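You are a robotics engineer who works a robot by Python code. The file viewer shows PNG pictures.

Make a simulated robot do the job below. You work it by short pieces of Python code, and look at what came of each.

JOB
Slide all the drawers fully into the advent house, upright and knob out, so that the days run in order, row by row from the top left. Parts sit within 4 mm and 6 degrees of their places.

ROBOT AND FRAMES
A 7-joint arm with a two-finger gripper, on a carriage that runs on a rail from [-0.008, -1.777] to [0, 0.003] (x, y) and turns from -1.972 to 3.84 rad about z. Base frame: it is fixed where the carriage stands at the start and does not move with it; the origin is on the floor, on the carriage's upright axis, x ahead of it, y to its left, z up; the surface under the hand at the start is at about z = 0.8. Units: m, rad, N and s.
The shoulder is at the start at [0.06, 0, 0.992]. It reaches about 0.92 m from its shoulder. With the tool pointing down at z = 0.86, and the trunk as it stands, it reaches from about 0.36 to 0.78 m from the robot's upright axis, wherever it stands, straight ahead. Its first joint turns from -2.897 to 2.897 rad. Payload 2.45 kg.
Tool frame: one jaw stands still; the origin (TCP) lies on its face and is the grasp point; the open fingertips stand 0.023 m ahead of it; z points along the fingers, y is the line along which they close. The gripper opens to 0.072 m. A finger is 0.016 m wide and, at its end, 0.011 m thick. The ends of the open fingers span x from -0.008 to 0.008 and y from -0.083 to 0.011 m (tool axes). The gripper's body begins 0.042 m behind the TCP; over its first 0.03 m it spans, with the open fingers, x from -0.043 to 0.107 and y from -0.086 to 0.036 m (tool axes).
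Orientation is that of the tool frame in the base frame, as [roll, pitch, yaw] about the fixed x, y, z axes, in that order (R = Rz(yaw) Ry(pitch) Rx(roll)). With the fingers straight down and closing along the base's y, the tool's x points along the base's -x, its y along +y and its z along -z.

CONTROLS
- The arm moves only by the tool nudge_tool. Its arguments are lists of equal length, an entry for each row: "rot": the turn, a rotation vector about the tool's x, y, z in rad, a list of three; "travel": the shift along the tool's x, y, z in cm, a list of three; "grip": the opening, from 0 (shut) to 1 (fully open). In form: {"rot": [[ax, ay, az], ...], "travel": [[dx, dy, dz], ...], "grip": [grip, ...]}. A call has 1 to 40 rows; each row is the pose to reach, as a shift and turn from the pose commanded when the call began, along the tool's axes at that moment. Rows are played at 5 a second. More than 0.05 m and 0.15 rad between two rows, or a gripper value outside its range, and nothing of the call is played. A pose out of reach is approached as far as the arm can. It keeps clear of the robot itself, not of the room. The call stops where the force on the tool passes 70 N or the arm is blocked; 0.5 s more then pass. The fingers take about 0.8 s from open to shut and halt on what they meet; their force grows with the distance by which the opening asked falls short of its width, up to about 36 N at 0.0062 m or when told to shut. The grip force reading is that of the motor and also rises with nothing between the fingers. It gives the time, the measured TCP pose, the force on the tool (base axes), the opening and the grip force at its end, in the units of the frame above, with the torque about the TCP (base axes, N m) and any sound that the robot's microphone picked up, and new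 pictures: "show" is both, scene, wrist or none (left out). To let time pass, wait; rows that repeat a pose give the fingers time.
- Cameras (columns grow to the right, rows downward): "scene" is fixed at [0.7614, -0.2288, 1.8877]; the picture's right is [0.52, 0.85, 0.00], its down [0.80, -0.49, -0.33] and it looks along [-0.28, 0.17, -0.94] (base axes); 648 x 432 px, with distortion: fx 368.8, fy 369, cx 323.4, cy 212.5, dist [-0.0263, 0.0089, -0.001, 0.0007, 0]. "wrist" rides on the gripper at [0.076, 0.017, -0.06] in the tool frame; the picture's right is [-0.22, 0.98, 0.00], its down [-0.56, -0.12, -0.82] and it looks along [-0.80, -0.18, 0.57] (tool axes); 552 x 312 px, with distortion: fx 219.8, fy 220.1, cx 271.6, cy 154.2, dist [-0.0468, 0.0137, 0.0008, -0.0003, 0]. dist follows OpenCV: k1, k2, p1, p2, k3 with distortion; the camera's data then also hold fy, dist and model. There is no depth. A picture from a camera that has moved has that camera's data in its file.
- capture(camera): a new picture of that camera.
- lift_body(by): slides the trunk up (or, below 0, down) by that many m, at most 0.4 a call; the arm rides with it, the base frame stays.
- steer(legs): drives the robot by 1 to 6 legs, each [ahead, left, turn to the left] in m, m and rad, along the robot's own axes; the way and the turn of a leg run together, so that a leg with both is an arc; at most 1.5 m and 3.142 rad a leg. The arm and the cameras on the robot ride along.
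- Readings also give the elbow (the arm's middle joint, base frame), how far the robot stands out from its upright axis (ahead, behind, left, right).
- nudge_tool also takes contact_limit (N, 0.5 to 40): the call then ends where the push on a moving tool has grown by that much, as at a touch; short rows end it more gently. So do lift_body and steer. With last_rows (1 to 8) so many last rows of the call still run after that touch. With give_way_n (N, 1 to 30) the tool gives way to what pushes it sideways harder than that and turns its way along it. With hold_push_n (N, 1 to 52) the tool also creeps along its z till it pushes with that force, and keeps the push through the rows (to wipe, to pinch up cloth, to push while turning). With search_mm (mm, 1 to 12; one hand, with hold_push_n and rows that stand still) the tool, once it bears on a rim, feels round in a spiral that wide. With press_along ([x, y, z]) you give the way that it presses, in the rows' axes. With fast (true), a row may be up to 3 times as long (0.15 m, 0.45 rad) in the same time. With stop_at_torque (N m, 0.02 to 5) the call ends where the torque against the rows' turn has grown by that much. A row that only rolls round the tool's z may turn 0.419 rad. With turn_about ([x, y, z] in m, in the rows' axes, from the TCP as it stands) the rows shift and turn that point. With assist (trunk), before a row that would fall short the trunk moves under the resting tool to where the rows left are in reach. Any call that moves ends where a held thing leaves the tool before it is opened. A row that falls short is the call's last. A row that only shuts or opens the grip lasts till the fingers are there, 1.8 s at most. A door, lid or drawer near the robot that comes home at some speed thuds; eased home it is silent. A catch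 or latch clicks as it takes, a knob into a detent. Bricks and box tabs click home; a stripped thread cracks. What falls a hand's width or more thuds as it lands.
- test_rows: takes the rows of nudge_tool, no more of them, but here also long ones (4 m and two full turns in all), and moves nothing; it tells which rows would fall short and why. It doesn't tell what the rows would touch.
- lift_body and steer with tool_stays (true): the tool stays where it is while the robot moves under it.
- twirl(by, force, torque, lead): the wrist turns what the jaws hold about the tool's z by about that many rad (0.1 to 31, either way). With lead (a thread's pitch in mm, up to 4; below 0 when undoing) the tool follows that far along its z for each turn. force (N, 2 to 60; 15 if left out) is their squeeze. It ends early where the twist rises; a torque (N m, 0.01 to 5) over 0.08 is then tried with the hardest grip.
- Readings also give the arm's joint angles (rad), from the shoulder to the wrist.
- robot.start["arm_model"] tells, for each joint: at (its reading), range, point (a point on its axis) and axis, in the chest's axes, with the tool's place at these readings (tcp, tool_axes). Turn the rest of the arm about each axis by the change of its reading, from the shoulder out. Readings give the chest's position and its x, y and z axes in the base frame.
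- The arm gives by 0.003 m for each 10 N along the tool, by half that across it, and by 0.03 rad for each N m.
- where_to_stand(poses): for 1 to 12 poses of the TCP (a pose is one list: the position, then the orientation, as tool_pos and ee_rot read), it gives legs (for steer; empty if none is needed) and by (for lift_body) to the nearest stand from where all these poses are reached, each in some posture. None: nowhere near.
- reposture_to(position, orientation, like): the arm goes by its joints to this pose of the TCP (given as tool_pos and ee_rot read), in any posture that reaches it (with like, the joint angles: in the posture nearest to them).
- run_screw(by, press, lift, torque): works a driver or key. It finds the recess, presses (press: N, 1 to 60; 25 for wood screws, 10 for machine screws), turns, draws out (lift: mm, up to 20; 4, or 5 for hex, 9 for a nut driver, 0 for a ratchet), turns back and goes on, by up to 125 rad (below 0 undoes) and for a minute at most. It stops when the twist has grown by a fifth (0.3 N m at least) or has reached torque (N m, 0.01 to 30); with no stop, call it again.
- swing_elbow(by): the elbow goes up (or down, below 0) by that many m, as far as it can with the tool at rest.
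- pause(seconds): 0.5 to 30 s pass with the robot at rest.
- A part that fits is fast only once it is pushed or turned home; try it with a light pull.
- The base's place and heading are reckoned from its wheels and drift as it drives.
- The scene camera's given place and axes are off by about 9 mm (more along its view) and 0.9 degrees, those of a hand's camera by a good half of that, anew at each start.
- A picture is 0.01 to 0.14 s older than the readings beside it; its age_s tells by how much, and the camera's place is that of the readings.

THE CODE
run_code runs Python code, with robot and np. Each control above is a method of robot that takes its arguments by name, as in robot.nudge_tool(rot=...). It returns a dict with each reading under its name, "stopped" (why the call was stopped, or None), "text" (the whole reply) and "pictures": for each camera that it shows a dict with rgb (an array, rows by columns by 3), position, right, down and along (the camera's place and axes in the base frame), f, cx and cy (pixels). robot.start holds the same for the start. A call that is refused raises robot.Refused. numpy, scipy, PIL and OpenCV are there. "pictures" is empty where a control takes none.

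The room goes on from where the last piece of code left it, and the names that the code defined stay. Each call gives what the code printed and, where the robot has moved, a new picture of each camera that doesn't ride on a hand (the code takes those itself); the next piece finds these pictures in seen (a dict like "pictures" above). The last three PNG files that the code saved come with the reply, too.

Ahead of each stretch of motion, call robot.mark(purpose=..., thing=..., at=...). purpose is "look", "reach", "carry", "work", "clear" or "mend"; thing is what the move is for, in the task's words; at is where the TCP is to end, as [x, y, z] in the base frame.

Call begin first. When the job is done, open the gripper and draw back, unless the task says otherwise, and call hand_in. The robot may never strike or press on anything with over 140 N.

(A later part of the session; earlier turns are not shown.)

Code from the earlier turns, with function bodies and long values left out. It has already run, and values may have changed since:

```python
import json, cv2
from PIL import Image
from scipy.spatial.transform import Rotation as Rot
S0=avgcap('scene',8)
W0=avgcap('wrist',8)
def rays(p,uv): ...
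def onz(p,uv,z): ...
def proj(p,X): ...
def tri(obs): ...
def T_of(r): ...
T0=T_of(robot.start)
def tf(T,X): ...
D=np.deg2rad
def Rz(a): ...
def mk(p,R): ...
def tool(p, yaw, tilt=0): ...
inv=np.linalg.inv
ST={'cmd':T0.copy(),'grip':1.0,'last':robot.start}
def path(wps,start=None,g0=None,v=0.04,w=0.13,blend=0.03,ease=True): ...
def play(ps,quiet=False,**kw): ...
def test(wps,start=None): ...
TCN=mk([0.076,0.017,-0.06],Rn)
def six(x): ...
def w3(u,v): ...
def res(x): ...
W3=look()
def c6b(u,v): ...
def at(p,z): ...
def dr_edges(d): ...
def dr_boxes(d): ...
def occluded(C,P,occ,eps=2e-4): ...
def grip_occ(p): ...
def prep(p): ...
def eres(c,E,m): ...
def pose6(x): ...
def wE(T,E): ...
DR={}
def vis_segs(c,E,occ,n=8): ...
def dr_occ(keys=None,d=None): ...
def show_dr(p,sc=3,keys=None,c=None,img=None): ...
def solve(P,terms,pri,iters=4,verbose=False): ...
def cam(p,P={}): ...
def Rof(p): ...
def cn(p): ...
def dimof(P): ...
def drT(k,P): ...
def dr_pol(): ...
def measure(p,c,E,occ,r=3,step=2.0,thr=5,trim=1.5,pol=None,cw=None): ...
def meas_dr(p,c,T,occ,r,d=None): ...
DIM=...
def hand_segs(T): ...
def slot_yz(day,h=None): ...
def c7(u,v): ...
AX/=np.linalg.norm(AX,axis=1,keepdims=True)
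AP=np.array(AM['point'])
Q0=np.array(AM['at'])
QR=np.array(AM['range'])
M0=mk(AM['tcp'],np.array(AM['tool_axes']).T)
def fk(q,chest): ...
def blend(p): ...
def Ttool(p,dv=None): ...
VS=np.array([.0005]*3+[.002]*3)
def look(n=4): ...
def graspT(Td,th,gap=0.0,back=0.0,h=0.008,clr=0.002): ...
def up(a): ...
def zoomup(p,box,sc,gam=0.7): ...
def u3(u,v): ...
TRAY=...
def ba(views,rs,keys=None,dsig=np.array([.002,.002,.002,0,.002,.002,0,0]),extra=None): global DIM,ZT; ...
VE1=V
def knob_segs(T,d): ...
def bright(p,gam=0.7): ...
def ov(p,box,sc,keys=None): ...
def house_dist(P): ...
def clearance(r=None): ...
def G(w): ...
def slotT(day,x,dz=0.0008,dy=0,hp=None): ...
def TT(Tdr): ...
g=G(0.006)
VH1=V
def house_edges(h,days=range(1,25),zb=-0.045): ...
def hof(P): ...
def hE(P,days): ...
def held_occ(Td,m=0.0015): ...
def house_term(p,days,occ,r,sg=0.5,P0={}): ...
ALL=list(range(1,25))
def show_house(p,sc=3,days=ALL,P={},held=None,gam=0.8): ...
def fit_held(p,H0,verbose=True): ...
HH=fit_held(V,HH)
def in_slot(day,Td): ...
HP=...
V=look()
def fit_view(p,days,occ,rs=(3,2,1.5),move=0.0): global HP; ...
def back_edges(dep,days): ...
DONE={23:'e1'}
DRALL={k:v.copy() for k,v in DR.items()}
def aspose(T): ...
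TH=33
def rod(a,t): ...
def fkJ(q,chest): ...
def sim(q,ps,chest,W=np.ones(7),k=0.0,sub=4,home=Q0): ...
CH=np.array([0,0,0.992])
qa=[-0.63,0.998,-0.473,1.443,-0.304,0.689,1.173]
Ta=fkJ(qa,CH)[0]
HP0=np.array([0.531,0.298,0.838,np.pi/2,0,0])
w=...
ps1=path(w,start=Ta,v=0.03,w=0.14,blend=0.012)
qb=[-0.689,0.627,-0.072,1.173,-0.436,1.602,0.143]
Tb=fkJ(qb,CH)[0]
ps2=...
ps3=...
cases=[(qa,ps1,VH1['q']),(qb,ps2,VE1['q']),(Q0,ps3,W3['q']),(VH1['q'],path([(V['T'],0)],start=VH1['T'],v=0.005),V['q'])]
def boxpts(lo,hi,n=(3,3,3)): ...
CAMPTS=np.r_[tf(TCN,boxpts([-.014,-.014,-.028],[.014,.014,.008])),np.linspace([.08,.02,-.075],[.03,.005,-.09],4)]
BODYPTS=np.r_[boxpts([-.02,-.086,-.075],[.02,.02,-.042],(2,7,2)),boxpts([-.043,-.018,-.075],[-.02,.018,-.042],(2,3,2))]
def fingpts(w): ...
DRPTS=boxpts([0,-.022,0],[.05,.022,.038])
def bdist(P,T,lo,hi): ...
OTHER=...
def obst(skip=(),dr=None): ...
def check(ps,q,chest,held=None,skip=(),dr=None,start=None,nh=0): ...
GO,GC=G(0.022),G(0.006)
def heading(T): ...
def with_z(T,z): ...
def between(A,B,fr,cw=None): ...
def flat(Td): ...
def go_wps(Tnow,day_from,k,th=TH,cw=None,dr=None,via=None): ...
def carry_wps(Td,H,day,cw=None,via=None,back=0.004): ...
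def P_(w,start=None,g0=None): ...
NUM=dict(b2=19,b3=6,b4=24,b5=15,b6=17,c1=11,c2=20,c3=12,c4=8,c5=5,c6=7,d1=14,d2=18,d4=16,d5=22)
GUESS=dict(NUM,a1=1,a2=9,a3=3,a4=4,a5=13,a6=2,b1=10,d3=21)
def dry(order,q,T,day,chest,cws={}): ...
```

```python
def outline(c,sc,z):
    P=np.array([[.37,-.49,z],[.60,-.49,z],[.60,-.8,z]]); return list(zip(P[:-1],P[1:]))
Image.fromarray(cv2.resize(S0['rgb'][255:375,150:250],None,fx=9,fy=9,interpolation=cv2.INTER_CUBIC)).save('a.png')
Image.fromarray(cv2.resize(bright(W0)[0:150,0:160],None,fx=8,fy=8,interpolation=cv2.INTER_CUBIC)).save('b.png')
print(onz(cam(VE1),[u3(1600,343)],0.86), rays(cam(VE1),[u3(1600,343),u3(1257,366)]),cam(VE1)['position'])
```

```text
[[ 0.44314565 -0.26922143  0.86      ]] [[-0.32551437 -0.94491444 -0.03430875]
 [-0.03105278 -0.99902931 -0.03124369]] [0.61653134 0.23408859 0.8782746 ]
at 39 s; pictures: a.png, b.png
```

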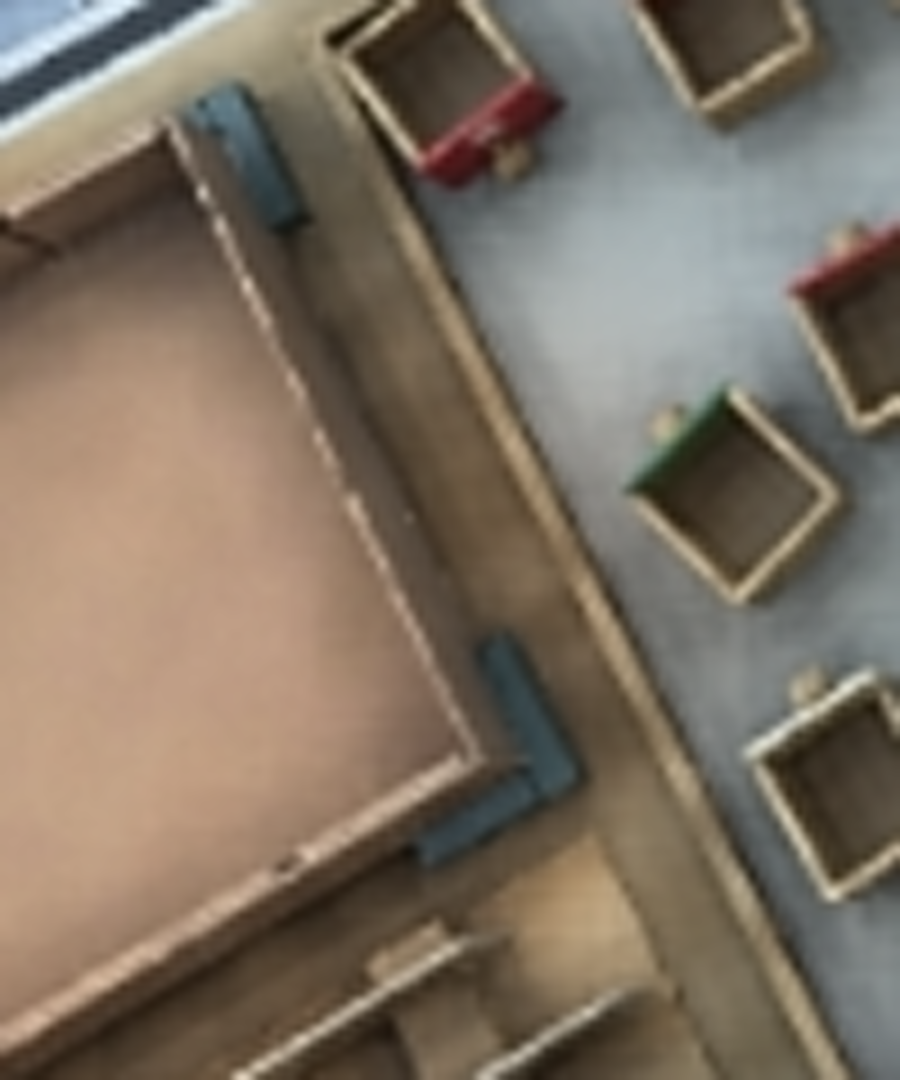

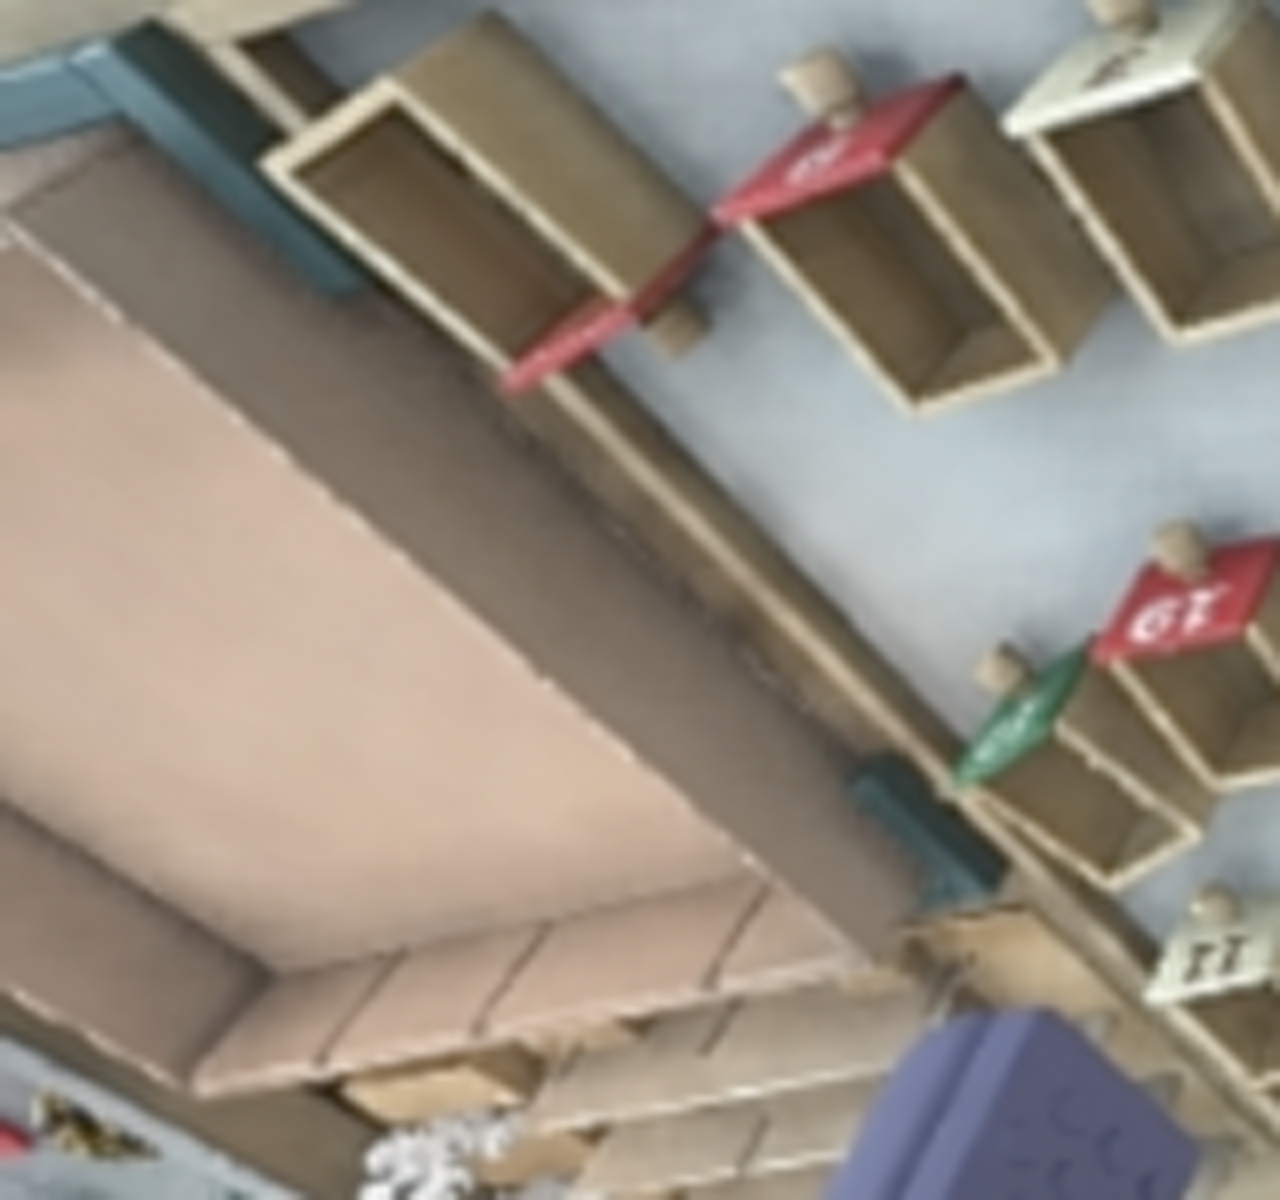

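```python
def c9(u,v): return (150+(u+.5)/9-.5,255+(v+.5)/9-.5)
def w8(u,v): return ((u+.5)/8-.5,(v+.5)/8-.5)
print(tri([(cam(S0),c9(165,120)),(cam(W0),w8(0,225))]),tri([(cam(S0),c9(478,757)),(cam(W0),w8(868,962))]))
OTHER[2]=('box',np.eye(4),[.34,-1.2,.79],[.9,-.50,.858])
def bow(M,H,rmin=0.36):
    wr=tf(M@inv(H),[0,0,-.1816])[0]; v=wr[:2]-[.06,0]; r=np.linalg.norm(v)
    if r<rmin: M=M.copy(); M[:2,3]+=v/r*(rmin-r)
    return M
def go_wps(Tnow,day_from,k,th=TH,cw=None,dr=None,via=None,rmin=0.33):
    Td=pose6((dr or DR)[k]); H=inv(graspT(np.eye(4),th,gap=0.004))
    s=slotT(day_from,0,0)[:3,:3]; A=Tnow.copy(); A[:3,3]+=s@[-0.012,0.002,0.001]
    Ad=slotT(day_from,-0.055,0); Ad=with_z(Ad,max(Ad[2,3],0.858))
    B=graspT(Td,th,gap=0.004,back=0.075); Bd=B@H
    w=[(A,GO),(Ad@inv(H),GO)]
    for i,M in enumerate(between(Ad,Bd,[1/3,2/3],cw)):
        if via is not None: M[:3,3]=via[i]
        w.append((bow(with_z(M,max(M[2,3],0.872)),H,rmin)@inv(H),GO))
    return w+[(B,GO),(graspT(Td,th,gap=0.004,back=0.042),GO)]
def carry_wps(Td,H,day,cw=None,via=None,back=0.004,rmin=0.33):
    A=Td.copy(); A[:3,3]+=[0,0,0.03]-back*Td[:3,0]; Ad=with_z(flat(A),0.868)
    Bd=slotT(day,-0.10,0.003); w=[A,Ad]
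    for i,M in enumerate(between(Ad,Bd,[1/3,2/3],cw)):
        if via is not None: M[:3,3]=via[i]
        w.append(bow(with_z(M,max(M[2,3],0.868)),H,rmin))
    return [(T@inv(H),GC) for T in w+[Bd,slotT(day,-0.062,0.003)]]
def lower(q,T,ch0,ch1):
    for s in np.linspace(0,1,21)[1:]:
        ch=ch0*(1-s)+ch1*s; q=sim(q,[(T,0)],ch,sub=2)[-1]
    return q
ORDER=['a5','a4','a3','a2','b2','b3','b4','b5','b6','c6','c5','c4','c3','c2','d4','d5','d2','b1','c1','a1','d1']
for zc in (0.83,):
    ch=np.array([0,0,zc]); q=lower(V['q'],Ttool(V),CH,ch); print(zc,q.round(2),fkJ(q,ch)[2][3].round(3))
    dry(ORDER,q,Ttool(V),23,ch,dict(a5=True,a1=True))
```

```text
(array([ 0.37174762, -0.48651764,  0.85550958]), [array([0.1, 0.1]), array([-0.4, -0.1])]) (array([ 0.59354881, -0.48646644,  0.85439489]), [array([-0., -0.]), array([0., 0.])])
0.83 [ 0.26  0.9   1.17  1.4  -0.8   1.18 -1.1 ] [ 0.385 -0.048  1.072]
a5 13 pick [-0.   0.4  0.1  2.  -0.9  1.4  2.1] {'rows': 36} | put [-0.1  0.2  0.4  2.   0.4  0.9 -1.7] {'dq': 0.38, 'rows': 31}
a4 4 pick [ 0.5  0.1 -0.2  2.4  1.1  0.5 -2. ] {'lim': (0.12, 'j4'), 'rows': 20} | put [-0.1  0.4  0.3  1.4  0.   1.4 -1.7] {'lim': (0.15, 'j4'), 'rows': 15}
a3 3 pick [ 0.6  0.2 -0.2  2.3  1.   0.6 -2. ] {'rows': 22} | put [-0.2  0.3  0.3  1.5  0.1  1.3 -1.7] {'rows': 16}
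a2 9 pick [ 0.7  0.3 -0.4  2.1  0.9  0.8 -2.1] {'rows': 23} | put [-0.2  0.3  0.2  1.6  0.2  1.2 -1.7] {'rows': 17}
b2 19 pick [ 0.5  0.4 -0.3  1.9  0.8  0.7 -1.7] {'rows': 22} | put [-0.2  0.2  0.3  2.1  0.5  0.8 -1.8] {'rows': 17}
b3 6 pick [ 0.5  0.3 -0.2  2.1  0.9  0.6 -1.7] {'rows': 21} | put [-0.2  0.7  0.2  0.8 -0.1  1.7 -1.8] {'rows': 16}
b4 24 pick [ 0.3  0.3 -0.2  2.2  1.   0.4 -1.5] {'rows': 21} | put [-0.2  0.7  0.2  1.2  0.1  1.3 -1.8] {'rows': 16}
b5 15 pick [ 0.2  0.2 -0.1  2.3  1.   0.3 -1.4] {'j6': 0.29, 'rows': 20} | put [-0.3  0.4  0.2  1.7  0.3  1.1 -1.8] {'rows': 15}
b6 17 pick [-0.   0.2 -0.1  2.3 -0.   0.1  0. ] {'cam': (-0.003, 'a6'), 'j6': 0.09, 'dq': 0.31, 'rows': 21} | put [-0.   0.6  0.5  1.4 -0.   1.2 -1.6] {'j6': 0.16, 'rows': 16}
c6 7 pick [ 0.1  0.4 -0.   1.9  0.3  0.3 -0.5] {'j6': 0.28, 'rows': 20} | put [ 0.   0.1  0.5  1.9  0.3  1.  -1.7] {'rows': 15}
c5 5 pick [ 0.3  0.4  0.   1.9  0.4  0.3 -0.8] {'rows': 20} | put [-0.1  0.6  0.5  1.1 -0.2  1.5 -1.6] {'rows': 15}
c4 8 pick [ 0.3  0.5 -0.   1.8  0.4  0.4 -0.8] {'rows': 21} | put [ 0.1  0.2  0.6  1.8  0.2  1.1 -1.6] {'rows': 16}
c3 12 pick [ 0.5  0.5  0.   1.7  0.5  0.5 -1.1] {'rows': 21} | put [-0.1  0.7  0.4  1.  -0.2  1.5 -1.7] {'rows': 16}
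c2 20 pick [ 0.6  0.6 -0.   1.6  0.4  0.6 -1.1] {'rows': 22} | put [ 0.1  0.4  0.6  2.   0.3  0.8 -1.7] {'rows': 17}
d4 16 pick [ 0.3  0.7 -0.1  1.4  0.3  0.6 -0.8] {'rows': 20} | put [ 0.   0.5  0.5  1.6  0.1  1.1 -1.6] {'rows': 16}
d5 22 pick [-0.4  0.8 -0.7  1.4 -0.   0.7  0.5] {'rows': 26} | put [ 0.1  0.6  0.6  1.6  0.   0.9 -1.6] {'rows': 21}
d2 18 pick [ 0.5  0.9 -0.   1.1  0.2  0.8 -0.9] {'rows': 23} | put [-0.   0.8  0.5  1.1 -0.2  1.3 -1.6] {'rows': 17}
b1 10 pick [ 1.   0.6  0.2  1.5  0.3  1.  -1.8] {'cam': (-0.019, 'a1'), 'rows': 25} | put [ 0.1  0.5  0.6  1.5 -0.1  1.2 -1.6] {'cam': (-0.006, 'a1'), 'rows': 19}
c1 11 pick [ 0.8  0.7  0.1  1.4  0.3  0.8 -1.3] {'rows': 24} | put [ 0.   0.6  0.6  1.3 -0.1  1.3 -1.6] {'rows': 18}
a1 1 pick [ 0.3  0.8 -0.7  1.3 -0.6  1.6  1.8] {'rows': 43} | put [-0.8  0.1 -0.3  1.8  0.3  1.2 -1.7] {'rows': 39}
d1 14 pick [ 0.3  1.  -0.9  1.   0.9  1.2 -1.4] {'rows': 25} | put [-0.7  0.3 -0.3  1.9  0.5  1.1 -2. ] {'rows': 19}
at 39 s; pictures: none, as the robot has not moved
```

```python
OTHER[2]=('box',np.eye(4),[.34,-1.2,.79],[.9,-.484,.857])
ST['cmd']=Ttool(V); ST['day']=23
def release(day):
    T=ST['cmd'].copy(); T[:3,3]+=slotT(day,0)[:3,:3]@[0,0.0015,-0.0003]
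    robot.mark(purpose='clear',thing='drawer %d'%day,at=graspT(slotT(day,-0.055),TH)[:3,3].round(4).tolist())
    return [(T,G(0.019))]
w=go_wps(ST['cmd'],23,'a6',rmin=0.15)
ch=np.array([0,0,0.72]); psA=release(23)+path(w[:2],v=0.03,blend=0.012,g0=G(0.019))
q=sim(V['q'],psA,CH)[-1]; q=lower(q,psA[-1][0],CH,ch); psB=P_(w[2:],psA[-1][0],GO)
print(q.round(2),check(psB+[(graspT(pose6(DR['a6']),TH),GO)],q,ch,skip=['a6']))
play(psA); V=look(); Image.fromarray(show_house(V,days=[23])).save('a.png')
robot.mark(purpose='reach',thing='white drawer at the near table edge (knob)',at=graspT(pose6(DR['a6']),TH)[:3,3].round(4).tolist())
r=robot.lift_body(by=-0.27,tool_stays=True); ST['last']=r; print(r['text']); ST['cmd']=T_of(r)
test(w[2:]+[(graspT(pose6(DR['a6']),TH),GO)])
```

```text
[ 0.41  0.8   1.32  1.26 -0.76  1.45 -1.29] (array([ 2.39736496,  0.38257073,  2.82224563,  2.46681439, -0.86393428,
        0.71733921,  0.77488942]), {'cam': (0.078, 'table'), 'body': (0.058, 'rim'), 'fing': (0.004, 'table'), 'upper': (0.075, 'rim'), 'fore': (0.114, 'a5'), 'wrist': (0.106, 'roof'), 'lim': (-0.36, 'j3'), 'elb': 1.33, 'j6': 0.72, 'dq': 0.27, 'rows': 16})
t 40.5 pos [0.5947, 0.2204, 0.8843] err mm [-2.  -1.3 -1. ] deg [ 0.32 -0.03 -0.05] F [0.0, -0.4, 0.1] w 0.0215 gf 0.3 q [0.417, 1.098, 1.117, 1.67, -0.827, 0.775, -1.047]   []
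time_s: 45.2
tool_pos: [0.5949, 0.2199, 0.8847]
ee_rot: [3.139, 0.58, -1.569]
wrist_force: [0.2, 0.4, -0.4]
moment: [-0.03, 0.01, 0.04]
width: 0.0215
gripper_force: 0.1
joint angles: [0.419, 0.801, 1.332, 1.279, -0.752, 1.436, -1.278]
elbow: [0.3469, -0.0875, 0.9995]
trunk travel left (down, up): [-0.204, 0.386]
robot x, y, heading: [-0.0016, 0.0014, -0.001]
stands out: [0.673, 0.228, 0.24, 1.988]
chest position: [0.0003, 0.0007, 0.7204]
chest axes: [[1.0, 0.0, 0.0], [0.0, 1.0, 0.0], [0.0, 0.0, 1.0]]
would fall short: row 3 (row 3: joint 3 at its end (1 is at the shoulder); short by 0.007 m and 0.035 rad; another posture of the arm reaches the last pose; with assist the robot looks for a place from which the rows are in reach)
at 45 s; pictures: scene, a.png
```

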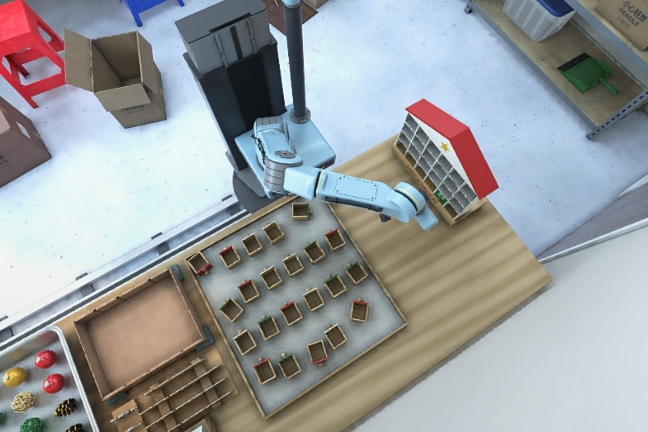

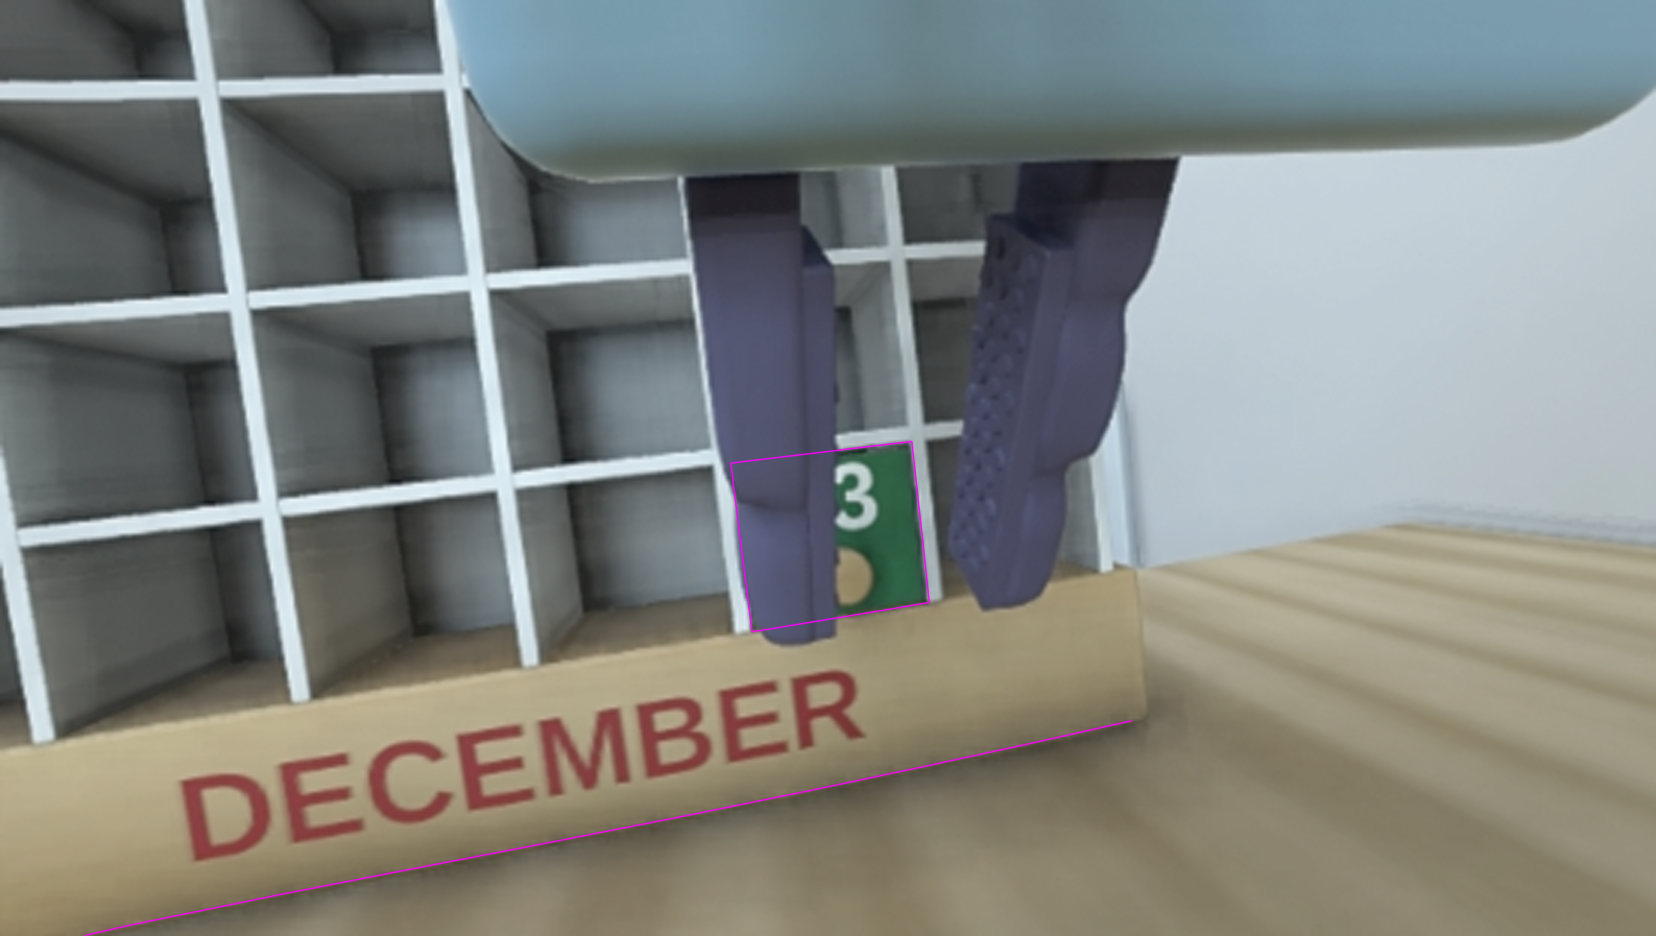

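```python
def chest(): return np.array(ST['last']['chest position'])
def qnow(): return np.array(ST['last']['joint angles'])
w5=go_wps(ST['cmd'],23,'a5',cw=True,rmin=0.25)[2:]
ps=P_(w5); Tg=graspT(pose6(DR['a5']),TH)
q1,a=check(ps+[(Tg,GO)],qnow(),chest(),skip=['a5']); print(q1.round(2),a)
H=inv(Tg)@pose6(DR['a5']); dr=dict(DR); dr.pop('a5')
for day in (1,4,10,13,21):
    pc=P_(carry_wps(pose6(DR['a5']),H,day,cw=False,rmin=0.25),Tg,GC); q2,b=check(pc,q1,chest(),held=H,dr=dr,nh=2); T=slotT(day,0)@inv(H); q2=sim(q2,[(T,0)],chest(),sub=6)[-1]
    p6=P_(go_wps(T,day,'a6',rmin=0.15),T,GO); q3,c_=check(p6[1:]+[(graspT(pose6(DR['a6']),TH),GO)],q2,chest(),skip=['a6'],dr=dr)
    print(day,q2.round(2),b); print('   ',q3.round(2),c_)
test(w5+[(Tg,GO)])
```

```text
[ 0.37  0.27  0.57  1.83 -1.14  1.85  1.89] {'cam': (0.015, 'rim'), 'body': (0.019, 'a6'), 'fing': (0.004, 'trayfloor'), 'upper': (0.072, 'rim'), 'fore': (0.078, 'roof'), 'wrist': (0.058, 'roof'), 'lim': (0.73, 'j4'), 'elb': 1.32, 'j6': 0.8, 'dq': 0.17, 'rows': 31}
1 [-0.59  0.05 -0.12  1.52  0.06  1.58 -1.64] {'cam': (0.033, 'rim'), 'body': (0.037, 'a6'), 'fing': (0.022, 'trayfloor'), 'held': (0.012, 'house'), 'upper': (0.168, 'table'), 'fore': (0.121, 'b6'), 'wrist': (0.101, 'b6'), 'lim': (0.58, 'j4'), 'elb': 1.58, 'j6': 1.03, 'dq': 0.17, 'rows': 31}
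    [ 0.26 -0.39  0.37  2.47 -0.07  0.55  0.  ] {'cam': (0.078, 'table'), 'body': (0.058, 'rim'), 'fing': (0.004, 'table'), 'upper': (0.201, 'table'), 'fore': (0.148, 'rim'), 'wrist': (0.128, 'rim'), 'lim': (0.1, 'j4'), 'elb': 1.6, 'j6': 0.55, 'dq': 0.19, 'rows': 16}
4 [-0.02  0.49  0.63  0.96 -0.34  1.76 -1.56] {'cam': (0.033, 'rim'), 'body': (0.037, 'a6'), 'fing': (0.022, 'trayfloor'), 'held': (0.012, 'house'), 'upper': (0.135, 'table'), 'fore': (0.12, 'roof'), 'wrist': (0.1, 'roof'), 'lim': (0.74, 'j4'), 'elb': 1.04, 'j6': 1.0, 'dq': 0.2, 'rows': 31}
    [ 0.74 -0.52  0.65  2.47  0.42  0.67 -0.59] {'cam': (0.078, 'table'), 'body': (0.058, 'rim'), 'fing': (0.004, 'table'), 'upper': (0.139, 'table'), 'fore': (0.127, 'roof'), 'wrist': (0.107, 'roof'), 'lim': (0.1, 'j4'), 'elb': 1.09, 'j6': 0.67, 'dq': 0.2, 'rows': 16}
10 [ 0.02  0.47  0.63  1.15 -0.23  1.57 -1.55] {'cam': (0.033, 'rim'), 'body': (0.037, 'a6'), 'fing': (0.022, 'trayfloor'), 'held': (0.012, 'house'), 'upper': (0.139, 'table'), 'fore': (0.118, 'roof'), 'wrist': (0.098, 'roof'), 'lim': (0.68, 'j4'), 'elb': 1.23, 'j6': 0.89, 'dq': 0.21, 'rows': 31}
    [ 0.75 -0.52  0.66  2.47  0.42  0.67 -0.6 ] {'cam': (0.078, 'table'), 'body': (0.058, 'rim'), 'fing': (0.004, 'table'), 'upper': (0.142, 'table'), 'fore': (0.118, 'roof'), 'wrist': (0.098, 'roof'), 'lim': (0.1, 'j4'), 'elb': 1.26, 'j6': 0.67, 'dq': 0.2, 'rows': 16}
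13 [-0.68  0.06 -0.22  1.79  0.24  1.29 -1.7 ] {'cam': (0.033, 'rim'), 'body': (0.037, 'a6'), 'fing': (0.022, 'trayfloor'), 'held': (0.012, 'house'), 'upper': (0.168, 'table'), 'fore': (0.119, 'roof'), 'wrist': (0.099, 'roof'), 'lim': (0.43, 'j4'), 'elb': 1.71, 'j6': 0.81, 'dq': 0.19, 'rows': 31}
    [ 0.21 -0.39  0.35  2.47 -0.11  0.55  0.05] {'cam': (0.078, 'table'), 'body': (0.058, 'rim'), 'fing': (0.004, 'table'), 'upper': (0.201, 'table'), 'fore': (0.118, 'roof'), 'wrist': (0.098, 'roof'), 'lim': (0.1, 'j4'), 'elb': 1.87, 'j6': 0.55, 'dq': 0.19, 'rows': 16}
21 [-0.11  0.32  0.36  1.61  0.15  1.21 -1.68] {'cam': (0.033, 'rim'), 'body': (0.037, 'a6'), 'fing': (0.022, 'trayfloor'), 'held': (0.012, 'house'), 'upper': (0.163, 'table'), 'fore': (0.116, 'roof'), 'wrist': (0.096, 'roof'), 'lim': (0.52, 'j4'), 'elb': 1.67, 'j6': 0.73, 'dq': 0.23, 'rows': 31}
    [ 0.57 -0.46  0.56  2.47  0.25  0.6  -0.37] {'cam': (0.077, 'table'), 'body': (0.058, 'rim'), 'fing': (0.004, 'table'), 'upper': (0.166, 'table'), 'fore': (0.116, 'roof'), 'wrist': (0.096, 'roof'), 'lim': (0.1, 'j4'), 'elb': 1.67, 'j6': 0.6, 'dq': 0.2, 'rows': 16}
would fall short: row 3, 4, 5 (row 3: joint 7 at its end (1 is at the shoulder); short by 0.027 m and 1.361 rad; another posture of the arm reaches the last pose; with assist the robot looks for a place from which the rows are in reach)
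at 45 s; pictures: scene
```

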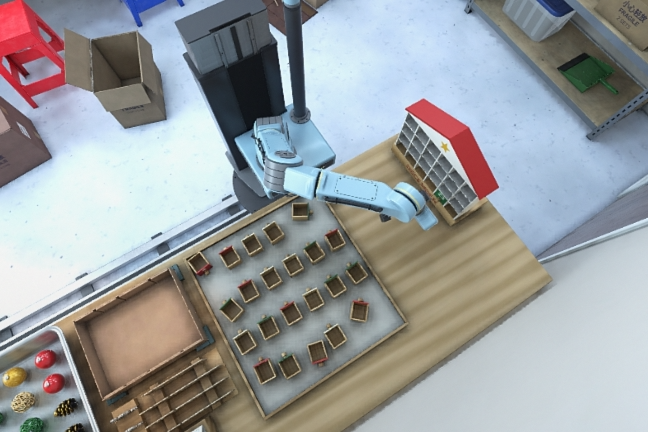

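```python
def rows(ps,start=None):
    A=inv(ST['cmd'] if start is None else start); L=[A@T for T,g in ps]; rv=[]; prev=np.zeros(3)
    for x in L:
        v=Rot.from_matrix(x[:3,:3]).as_rotvec(); n=np.linalg.norm(v)
        if n>1e-6:
            v2=v*(1-2*np.pi/n)
            if np.linalg.norm(v2-prev)<np.linalg.norm(v-prev): v=v2
        rv.append(v.round(5).tolist()); prev=v
    return dict(rot=rv,travel=[(x[:3,3]*100).round(4).tolist() for x in L],grip=[round(g,4) for T,g in ps])
rr=rows(ps); print(len(ps),np.linalg.norm(np.diff(np.r_[[[0,0,0]],rr['rot']],axis=0),axis=1).round(3))
test(ps+[(Tg,GO)])
```

```text
30 [0.058 0.131 0.132 0.132 0.128 0.132 0.132 0.132 0.132 0.132 0.132 0.132
 0.132 0.132 0.132 0.128 0.132 0.132 0.132 0.132 0.132 0.132 0.132 0.132
 0.128 0.132 0.132 0.132 0.079 0.002]
every row is in reach
at 45 s; pictures: scene
```

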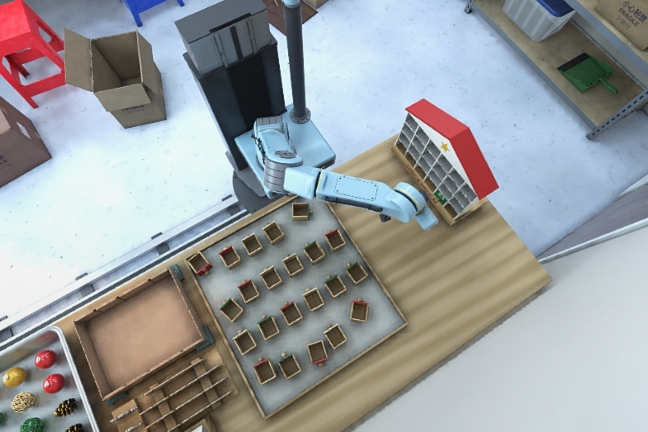

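```python
def fit_drawer(p,k,full=False):
    x0=DR[k].copy(); others=[j for j in DR if j!=k and np.linalg.norm(DR[j][:2]-x0[:2])<0.2]
    for r_ in (7,5,3,2,1.5):
        P={k:DR[k].copy(),p['id']:p['dv'].copy()}; pri={k:(x0,np.array([.005,.005,.005,.1,.1,.2]) if full else np.array([.005,.005,.0003,.06,0,0])),p['id']:(0,VS)}
        occ=dr_occ([k]+others)+TRAY; m=meas_dr(p,cam(p),pose6(DR[k]),occ,r_)
        fn=lambda P:eres(cam(p,P),wE(pose6(P[k]),dr_edges(DIM)),m)/0.5
        P,C=solve(P,[([k,p['id']],fn,max(0.8,r_/2))],pri,3); DR[k]=P[k]; p['dv']=P[p['id']]
    res=np.abs(fn(P)*.5); ST['cmd']=Ttool(p)
    print(k,'moved mm',((DR[k]-x0)[:3]*1e3).round(1),'deg',np.rad2deg(DR[k]-x0)[3:].round(1),'sd',(C[k][:3]*1e3).round(1),np.rad2deg(C[k][3]).round(2),'n',len(res),'/',m['n'],'res',np.median(res).round(2),'out',(res>0.8).mean().round(2),'dv',(p['dv']*1e3).round(1))
    return np.median(res),(res>0.8).mean()
def hover_img(p,k):
    u=proj(cam(p),tf(pose6(DR[k]),[0.0,0,0.022]))[0]; x,y=int(551-u[0]),int(311-u[1]); box=(x-60,max(0,min(y-60,192)),x+60,max(0,min(y-60,192))+120)
    return np.hstack([ov(p,box,4,[k]),zoomup(p,box,4)])
def reach(k,ps,what=None):
    robot.mark(purpose='reach',thing=(what or 'drawer %s'%NUM.get(k,'(number not yet read)'))+' (knob)',at=graspT(pose6(DR[k]),TH)[:3,3].round(4).tolist())
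    r=play(ps); assert not r['stopped']
    p=look(); p['keys']=list(DR); return p
V=reach('a5',ps,'turned green drawer'); fit_drawer(V,'a5'); Image.fromarray(hover_img(V,'a5')).save('a.png'); Image.fromarray(zoomup(V,(0,0,552,312),2,0.8)).save('b.png')
```

```text
t 51.5 pos [0.4581, -0.0252, 0.8676] err mm [ 1.4  0.6 -2.4] deg [-0.28 -0.    0.07] F [-0.1, 0.6, -0.6] w 0.0215 gf 0.1 q [0.278, 0.276, 0.518, 1.707, -1.194, 1.998, 1.787]   []
a5 moved mm [-1.2 -1.2 -0.1] deg [-1.1  0.   0. ] sd [0.5 0.5 0.3] 0.24 n 134 / 135 res 0.22 out 0.04 dv [-0.1  0.  -0.2 -0.9 -0.7  0.6]
at 52 s; pictures: scene, a.png, b.png
```

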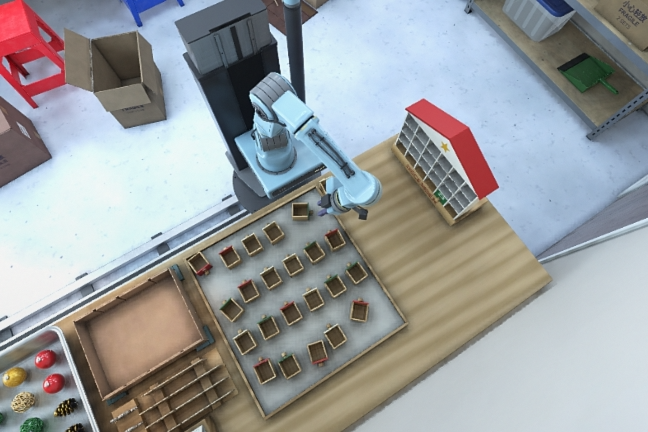

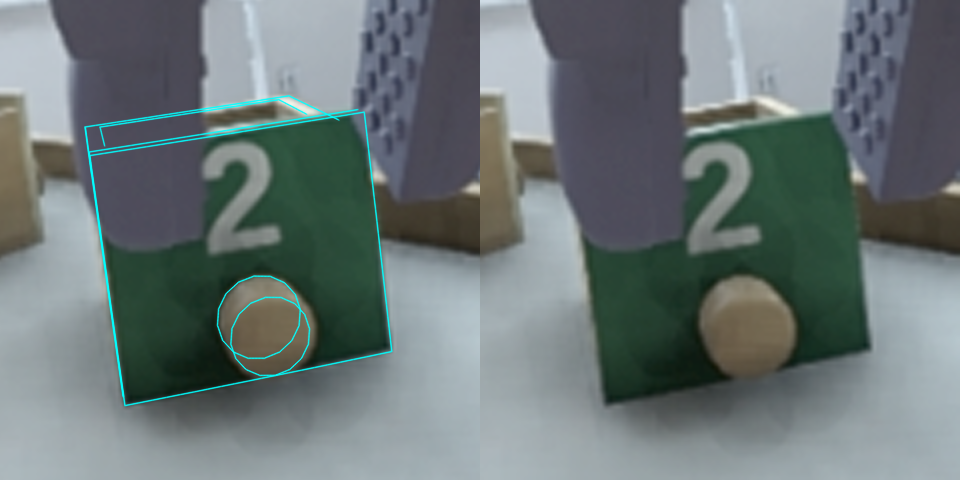

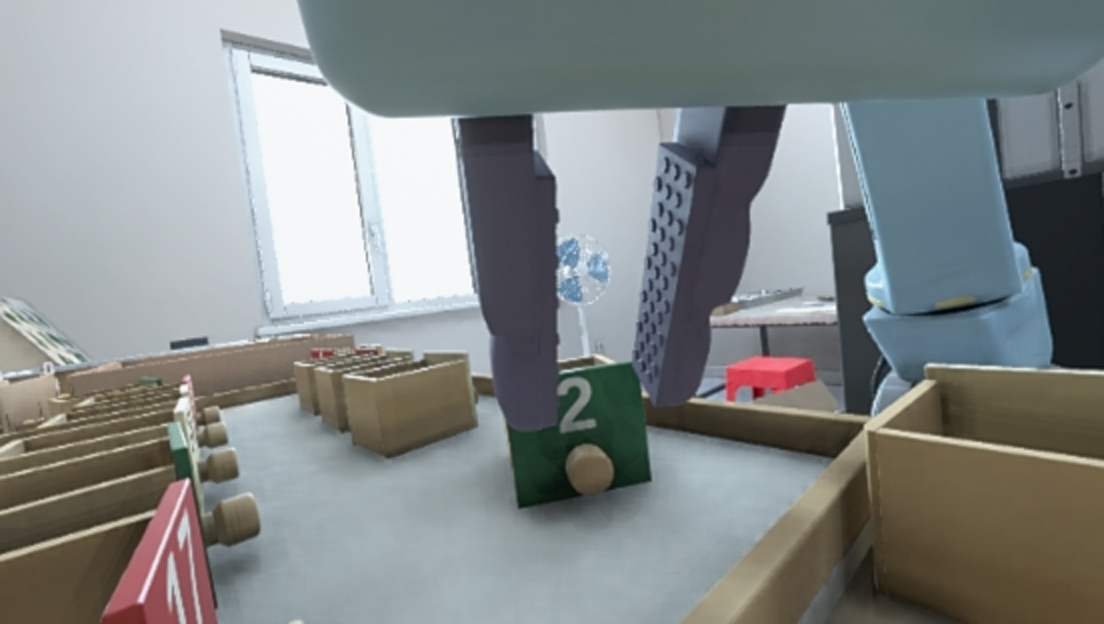

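```python
print('first in-hand y',HH[1,3]); HY=HH[1,3]
def grasp(k,th=TH):
    Td=pose6(DR[k])
    r=play(path([(graspT(Td,th,gap=0.0035,back=0.012,clr=0.003),GO),(graspT(Td,th,gap=0.002,clr=0.0027),G(0.021))],v=0.016,blend=0.008),quiet=True); assert not r['stopped']
    Tg=graspT(Td,th,gap=0.0003,clr=0.0027); Tr=T_of(r); e=(inv(Td)@Tr)[:3,3]-(inv(Td)@Tg)[:3,3]
    B=ST['cmd'].copy(); B[:3,3]-=Td[:3,:3]@(e*[0.7,0.9,0.7]); Tm=B.copy(); Tm[:3,3]=0.3*ST['cmd'][:3,3]+0.7*B[:3,3]
    r=play([(Tm,G(0.0205)),(B,G(0.0165)),(B,GC)],quiet=True); p=look()
    H=inv(Ttool(p))@Td; print('grasp: err before',(e*1e3).round(1),'F',r['wrist_force'],'w',r['width'],'gf',r['gripper_force'],'y',round(H[1,3]*1e3,1))
    yaw=np.arcsin(H[1,0]); H=H@mk([0,0,0],Rz(-0.6*yaw)); H[1,3]=HY
    assert 0.0095<r['width']<0.0135
    H=fit_held(p,H); return H,p
def free_days(): return ALL
def brief(a): return {n:v for n,v in a.items() if (n in('cam','body','fing','held') and v[0]<0.008 and not(n=='fing' and v[1] in('trayfloor','house','table'))) or (n in('upper','fore','wrist') and v[0]<0.03) or (n=='lim' and v[0]<0.2) or (n=='elb' and v<0.6) or (n=='j6' and v<0.2) or (n=='dq' and v>0.35) or n=='rows'}
def safe(a): return all(a[n][0]>0.003 or (n=='fing' and a[n][1]=='house' and a[n][0]>0) for n in('cam','body','fing','held') if n in a) and all(a[n][0]>0.015 for n in('upper','fore','wrist')) and a['lim'][0]>0.03 and a['elb']>0.45
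def knob_occ(days): return [(slotT(d,0,0),[-.014,-.008,.004],[0.001,.008,.020]) for d in days]
def locate(p,held=True):
    global HP
    H0=HP.copy(); occ=(held_occ(Ttool(p)@HH) if held else [])+knob_occ(DONE); em=[d for d in ALL if d not in DONE]
    for r_ in (4,2.5,1.5,1.5):
        P={p['id']:p['dv'].copy(),'hp':HP.copy()}; pri={p['id']:(0,VS),'hp':(H0,np.array([.0003,.0003,.0002,.001,.0005,.0005]))}
        t,m=house_term(p,ALL,occ,r_); P,C=solve(P,[t],pri,2); p['dv']=P[p['id']]; HP=P['hp']
    res=np.abs(t[1](P)*.5); ST['cmd']=Ttool(p)
    print('house: dv',(p['dv']*1e3).round(1),'n',len(res),'res',np.median(res).round(2),'out',(res>.8).mean().round(2),'HP',HP[:3].round(4),np.rad2deg(HP[3:]).round(2))
    return np.median(res),len(res)
def carry(k,day,cw=None,rmin=0.33,via=None):
    Td=ST['cmd']@HH; dr=dict(DR); dr.pop(k)
    ps=P_(carry_wps(Td,HH,day,cw=cw,rmin=rmin,via=via)); q,a=check(ps,qnow(),chest(),held=HH,dr=dr,nh=2); print('carry',q.round(1),brief(a)); assert safe(a)
    robot.mark(purpose='carry',thing='drawer %d'%day,at=TT(slotT(day,-0.062,0.003))[:3,3].round(4).tolist())
    r=play(ps,quiet=True); assert not r['stopped']; DR.pop(k); NUM[k]=day
    p=look(); locate(p); fit_held(p,HH); print('at mouth',in_slot(day,Ttool(p)@HH).tolist(),'w',r['width']); return p
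HH,Vg=grasp('a5'); V=carry('a5',2,cw=False,rmin=0.25)
Image.fromarray(show_house(V,2,held=Ttool(V)@HH)).save('a.png')
```

```text
first in-hand y -0.006181883438035504
grasp: err before [0.3 2.5 1.1] F [-0.1, 0.3, 0.1] w 0.0112 gf 29.5 y -6.0
held d [-0.34 -0.14  0.5 ] [ 0.   -0.   -0.23] n [ 5  9  0 19] res 0.08
carry [-0.3  0.1  0.   1.4  0.   1.7 -1.9] {'rows': 31}
house: dv [ 0.3  0.9 -0.4  0.9  0.2  1.2] n 963 res 0.11 out 0.0 HP [0.5318 0.2977 0.8438] [9.039e+01 3.000e-02 1.300e-01]
held d [-0.47  0.25 -0.05] [-0.   -0.    0.22] n [ 5  9  0 19] res 0.08
at mouth [-64.9, 0.45, 2.94, 0.08, -0.36, -0.2, 0.52, 3.25] w 0.0112
at 61 s; pictures: scene, a.png
```

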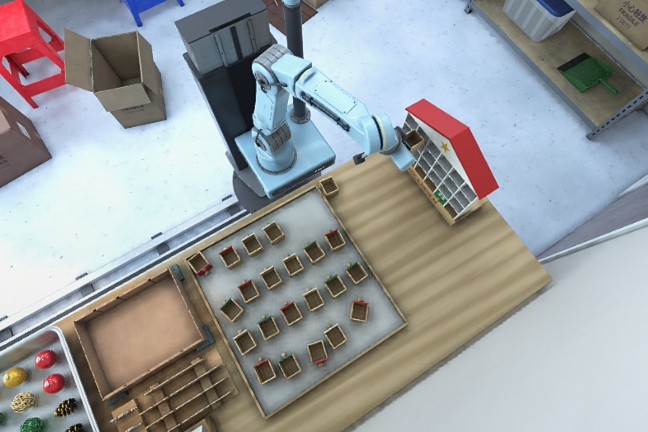

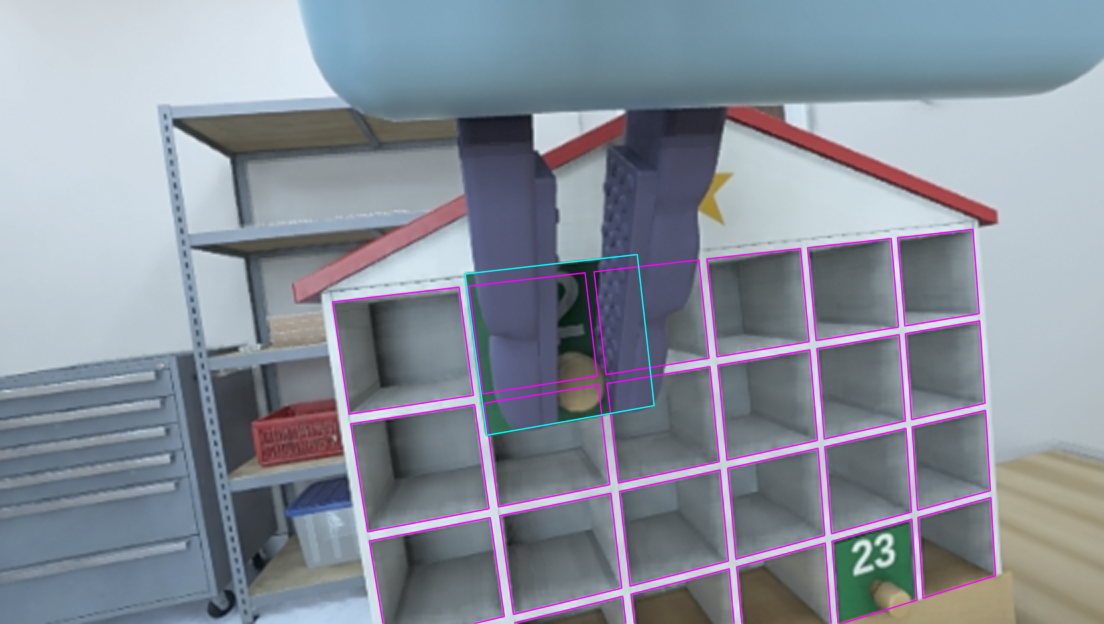

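```python
def insert(day,k,xend=0.0006,dy=0.0):
    x0=in_slot(day,ST['cmd']@HH)[0]/1e3
    robot.mark(purpose='work',thing='drawer %d: slide into its cubby'%day,at=TT(slotT(day,0))[:3,3].round(4).tolist())
    xs=[x for x in (-.061,-.057,-.0535,-.0505,-.048,-.045,-.0405,-.0357,-.031,-.0262,-.0215,-.0167,-.012,-.0075,-.004,-.002,-.0006) if x0+0.002<x<xend-0.0005]+[xend]
    ps=[(TT(slotT(day,x,np.interp(x,[-.04,-.015],[.0027,.0008]),dy)),GC) for x in xs]
    r=play(ps,quiet=True,contact_limit=3.5); p=look(); locate(p); s=in_slot(day,Ttool(p)@HH)
    print('day',day,'in slot',s.tolist(),'F',r['wrist_force'],'t',r['time_s'],[l for l in r['text'].split('\n') if 'ound' in l or 'thud' in l])
    if s[0]>-1.8 and xend>-0.001: DONE[day]=k; ST['day']=day
    return p,s
V,s=insert(2,'a5'); Image.fromarray(show_house(V,2,held=Ttool(V)@HH)).save('a.png')
def leave_to(k,cw=None,rmin=0.33,via=None,th=TH,what=None):
    day=ST['day']; assert day in DONE
    w=go_wps(ST['cmd'],day,k,th=th,cw=cw,rmin=rmin,via=via); T=ST['cmd'].copy(); T[:3,3]+=slotT(day,0)[:3,:3]@[0,0.0012,-0.0003]
    ps=P_(w,T,GO); q,a=check(ps[1:]+[(graspT(pose6(DR[k]),th,gap=0.002),GO)],qnow(),chest(),skip=[k]); print('go',k,q.round(1),brief(a)); assert safe(a)
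    t=robot.test_rows(**rows(ps[:40]))['text']; assert t.startswith('every'),t
    play(release(day),quiet=True); ST['cmd']=T
    robot.mark(purpose='reach',thing=(what or 'drawer %s'%NUM.get(k,'(number not yet read)'))+' (knob)',at=graspT(pose6(DR[k]),th)[:3,3].round(4).tolist())
    r=play(ps,quiet=True); assert not r['stopped']
    p=look(); p['keys']=list(DR); return p
```

```text
t 65.3 pos [0.451, 0.2749, 1.0105] err mm [ 0.1 -1.  -0.3] deg [-0.07  0.21  0.01] F [0.2, -1.5, -0.4] w 0.0112 gf 36.0 q [-0.361, 0.175, 0.079, 1.36, 0.017, 1.649, -1.676] STOP: stopped in row 18: the force on the tool changed by as much as was asked; the commanded pose now lies on the row's line, as far along as the tool got []
house: dv [-0.8  0.1 -0.4  0.5 -0.8 -0.2] n 1023 res 0.12 out 0.0 HP [0.5318 0.2975 0.8437] [9.04e+01 3.00e-02 1.30e-01]
day 2 in slot [0.37, -0.23, 1.34, -0.03, 0.13, 0.06, -0.26, 1.23] F [0.2, -1.5, -0.4] t 65.3 []
at 65 s; pictures: scene, a.png
```

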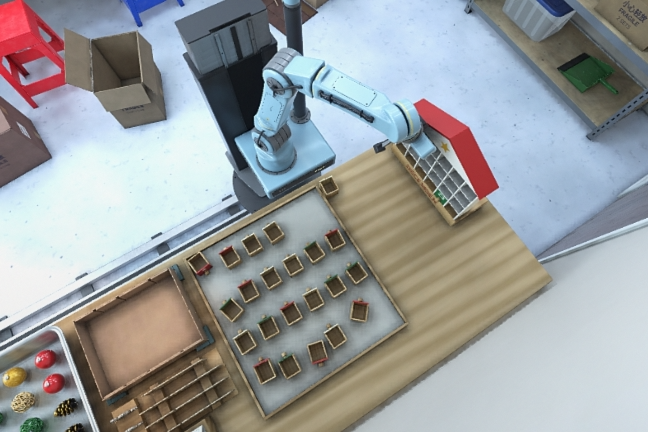

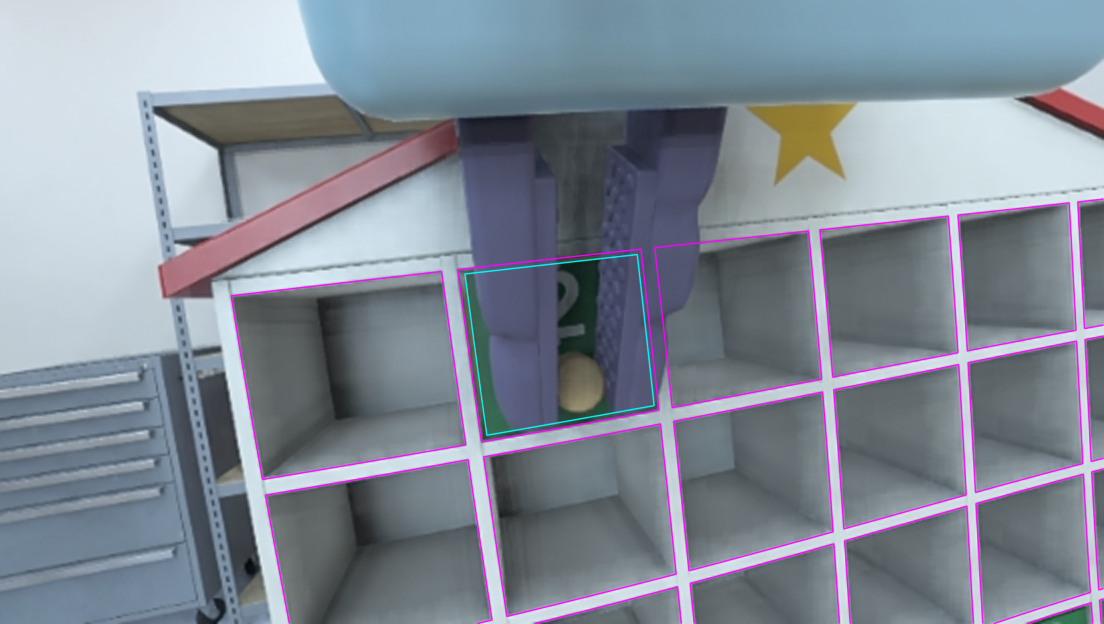

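```python
V=leave_to('a6',rmin=0.15,what='white drawer at the near table edge'); fit_drawer(V,'a6'); Image.fromarray(hover_img(V,'a6')).save('a.png'); Image.fromarray(zoomup(V,(0,0,552,312),2,0.8)).save('b.png')
```

```text
go a6 [ 0.4 -0.4  0.5  2.5  0.1  0.6 -0.1] {'lim': (0.1, 'j4'), 'rows': 16}
Traceback (most recent call last):
  File "code41", line 2, in <module>
    V=leave_to('a6',rmin=0.15,what='white drawer at the near table edge'); fit_drawer(V,'a6'); Image.fromarray(hover_img(V,'a6')).save('a.png'); Image.fromarray(zoomup(V,(0,0,552,312),2,0.8)).save('b.png')
  File "code40", line 16, in leave_to
    t=robot.test_rows(**rows(ps[:40]))['text']; assert t.startswith('every'),t
                                                       ~~~~~~~~~~~~^^^^^^^^^
AssertionError: would fall short: row 14 (row 14: joint 3 at its end (1 is at the shoulder); short by 0.007 m and 0.052 rad; another posture of the arm reaches the last pose; with assist the robot looks for a place from which the rows are in reach)
at 65 s; pictures: scene
```

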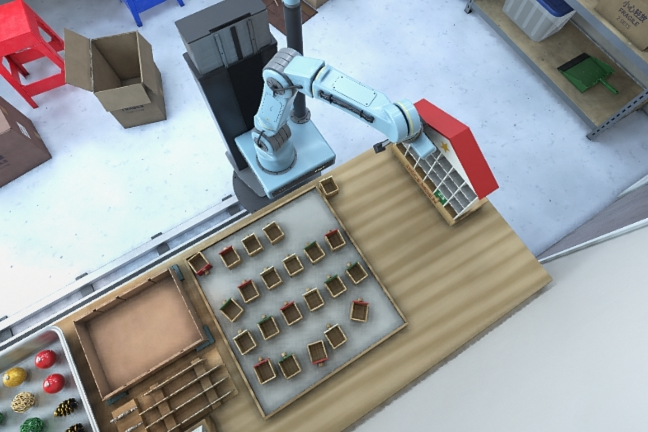

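```python
Td=pose6(DR['a6']); day=2
def raised(T,dz): T=T.copy(); T[2,3]+=dz; return T
for th in (33,30,28):
    w=go_wps(ST['cmd'],day,'a6',th=th,rmin=0.15)[:2]
    B=graspT(Td,15,gap=0.004,back=0.07); Hv=graspT(Td,22,gap=0.004,back=0.036)
    w+=[(B,GO),(Hv,GO)]
    ps=P_(w,g0=GO)+path([(graspT(Td,th,gap=0.002),GO)],Hv,GO,v=0.016)+path([(raised(graspT(Td,th,gap=0.002),0.025),GO)],graspT(Td,th,gap=0.002),GO)
    print(th,len(ps),robot.test_rows(**rows(ps))['text']); q,a=check(ps[2:],qnow(),chest(),skip=['a6']); print(q.round(2),brief(a))
```

```text
33 26 every row is in reach
[ 0.09 -0.4   0.25  2.4  -0.23  0.66  0.11] {'lim': (0.1, 'j4'), 'rows': 24}
30 26 every row is in reach
[ 0.05 -0.38  0.23  2.37 -0.26  0.73  0.1 ] {'lim': (0.13, 'j4'), 'rows': 24}
28 26 every row is in reach
[ 0.03 -0.36  0.21  2.35 -0.27  0.78  0.09] {'lim': (0.15, 'j4'), 'rows': 24}
at 65 s; pictures: scene
```

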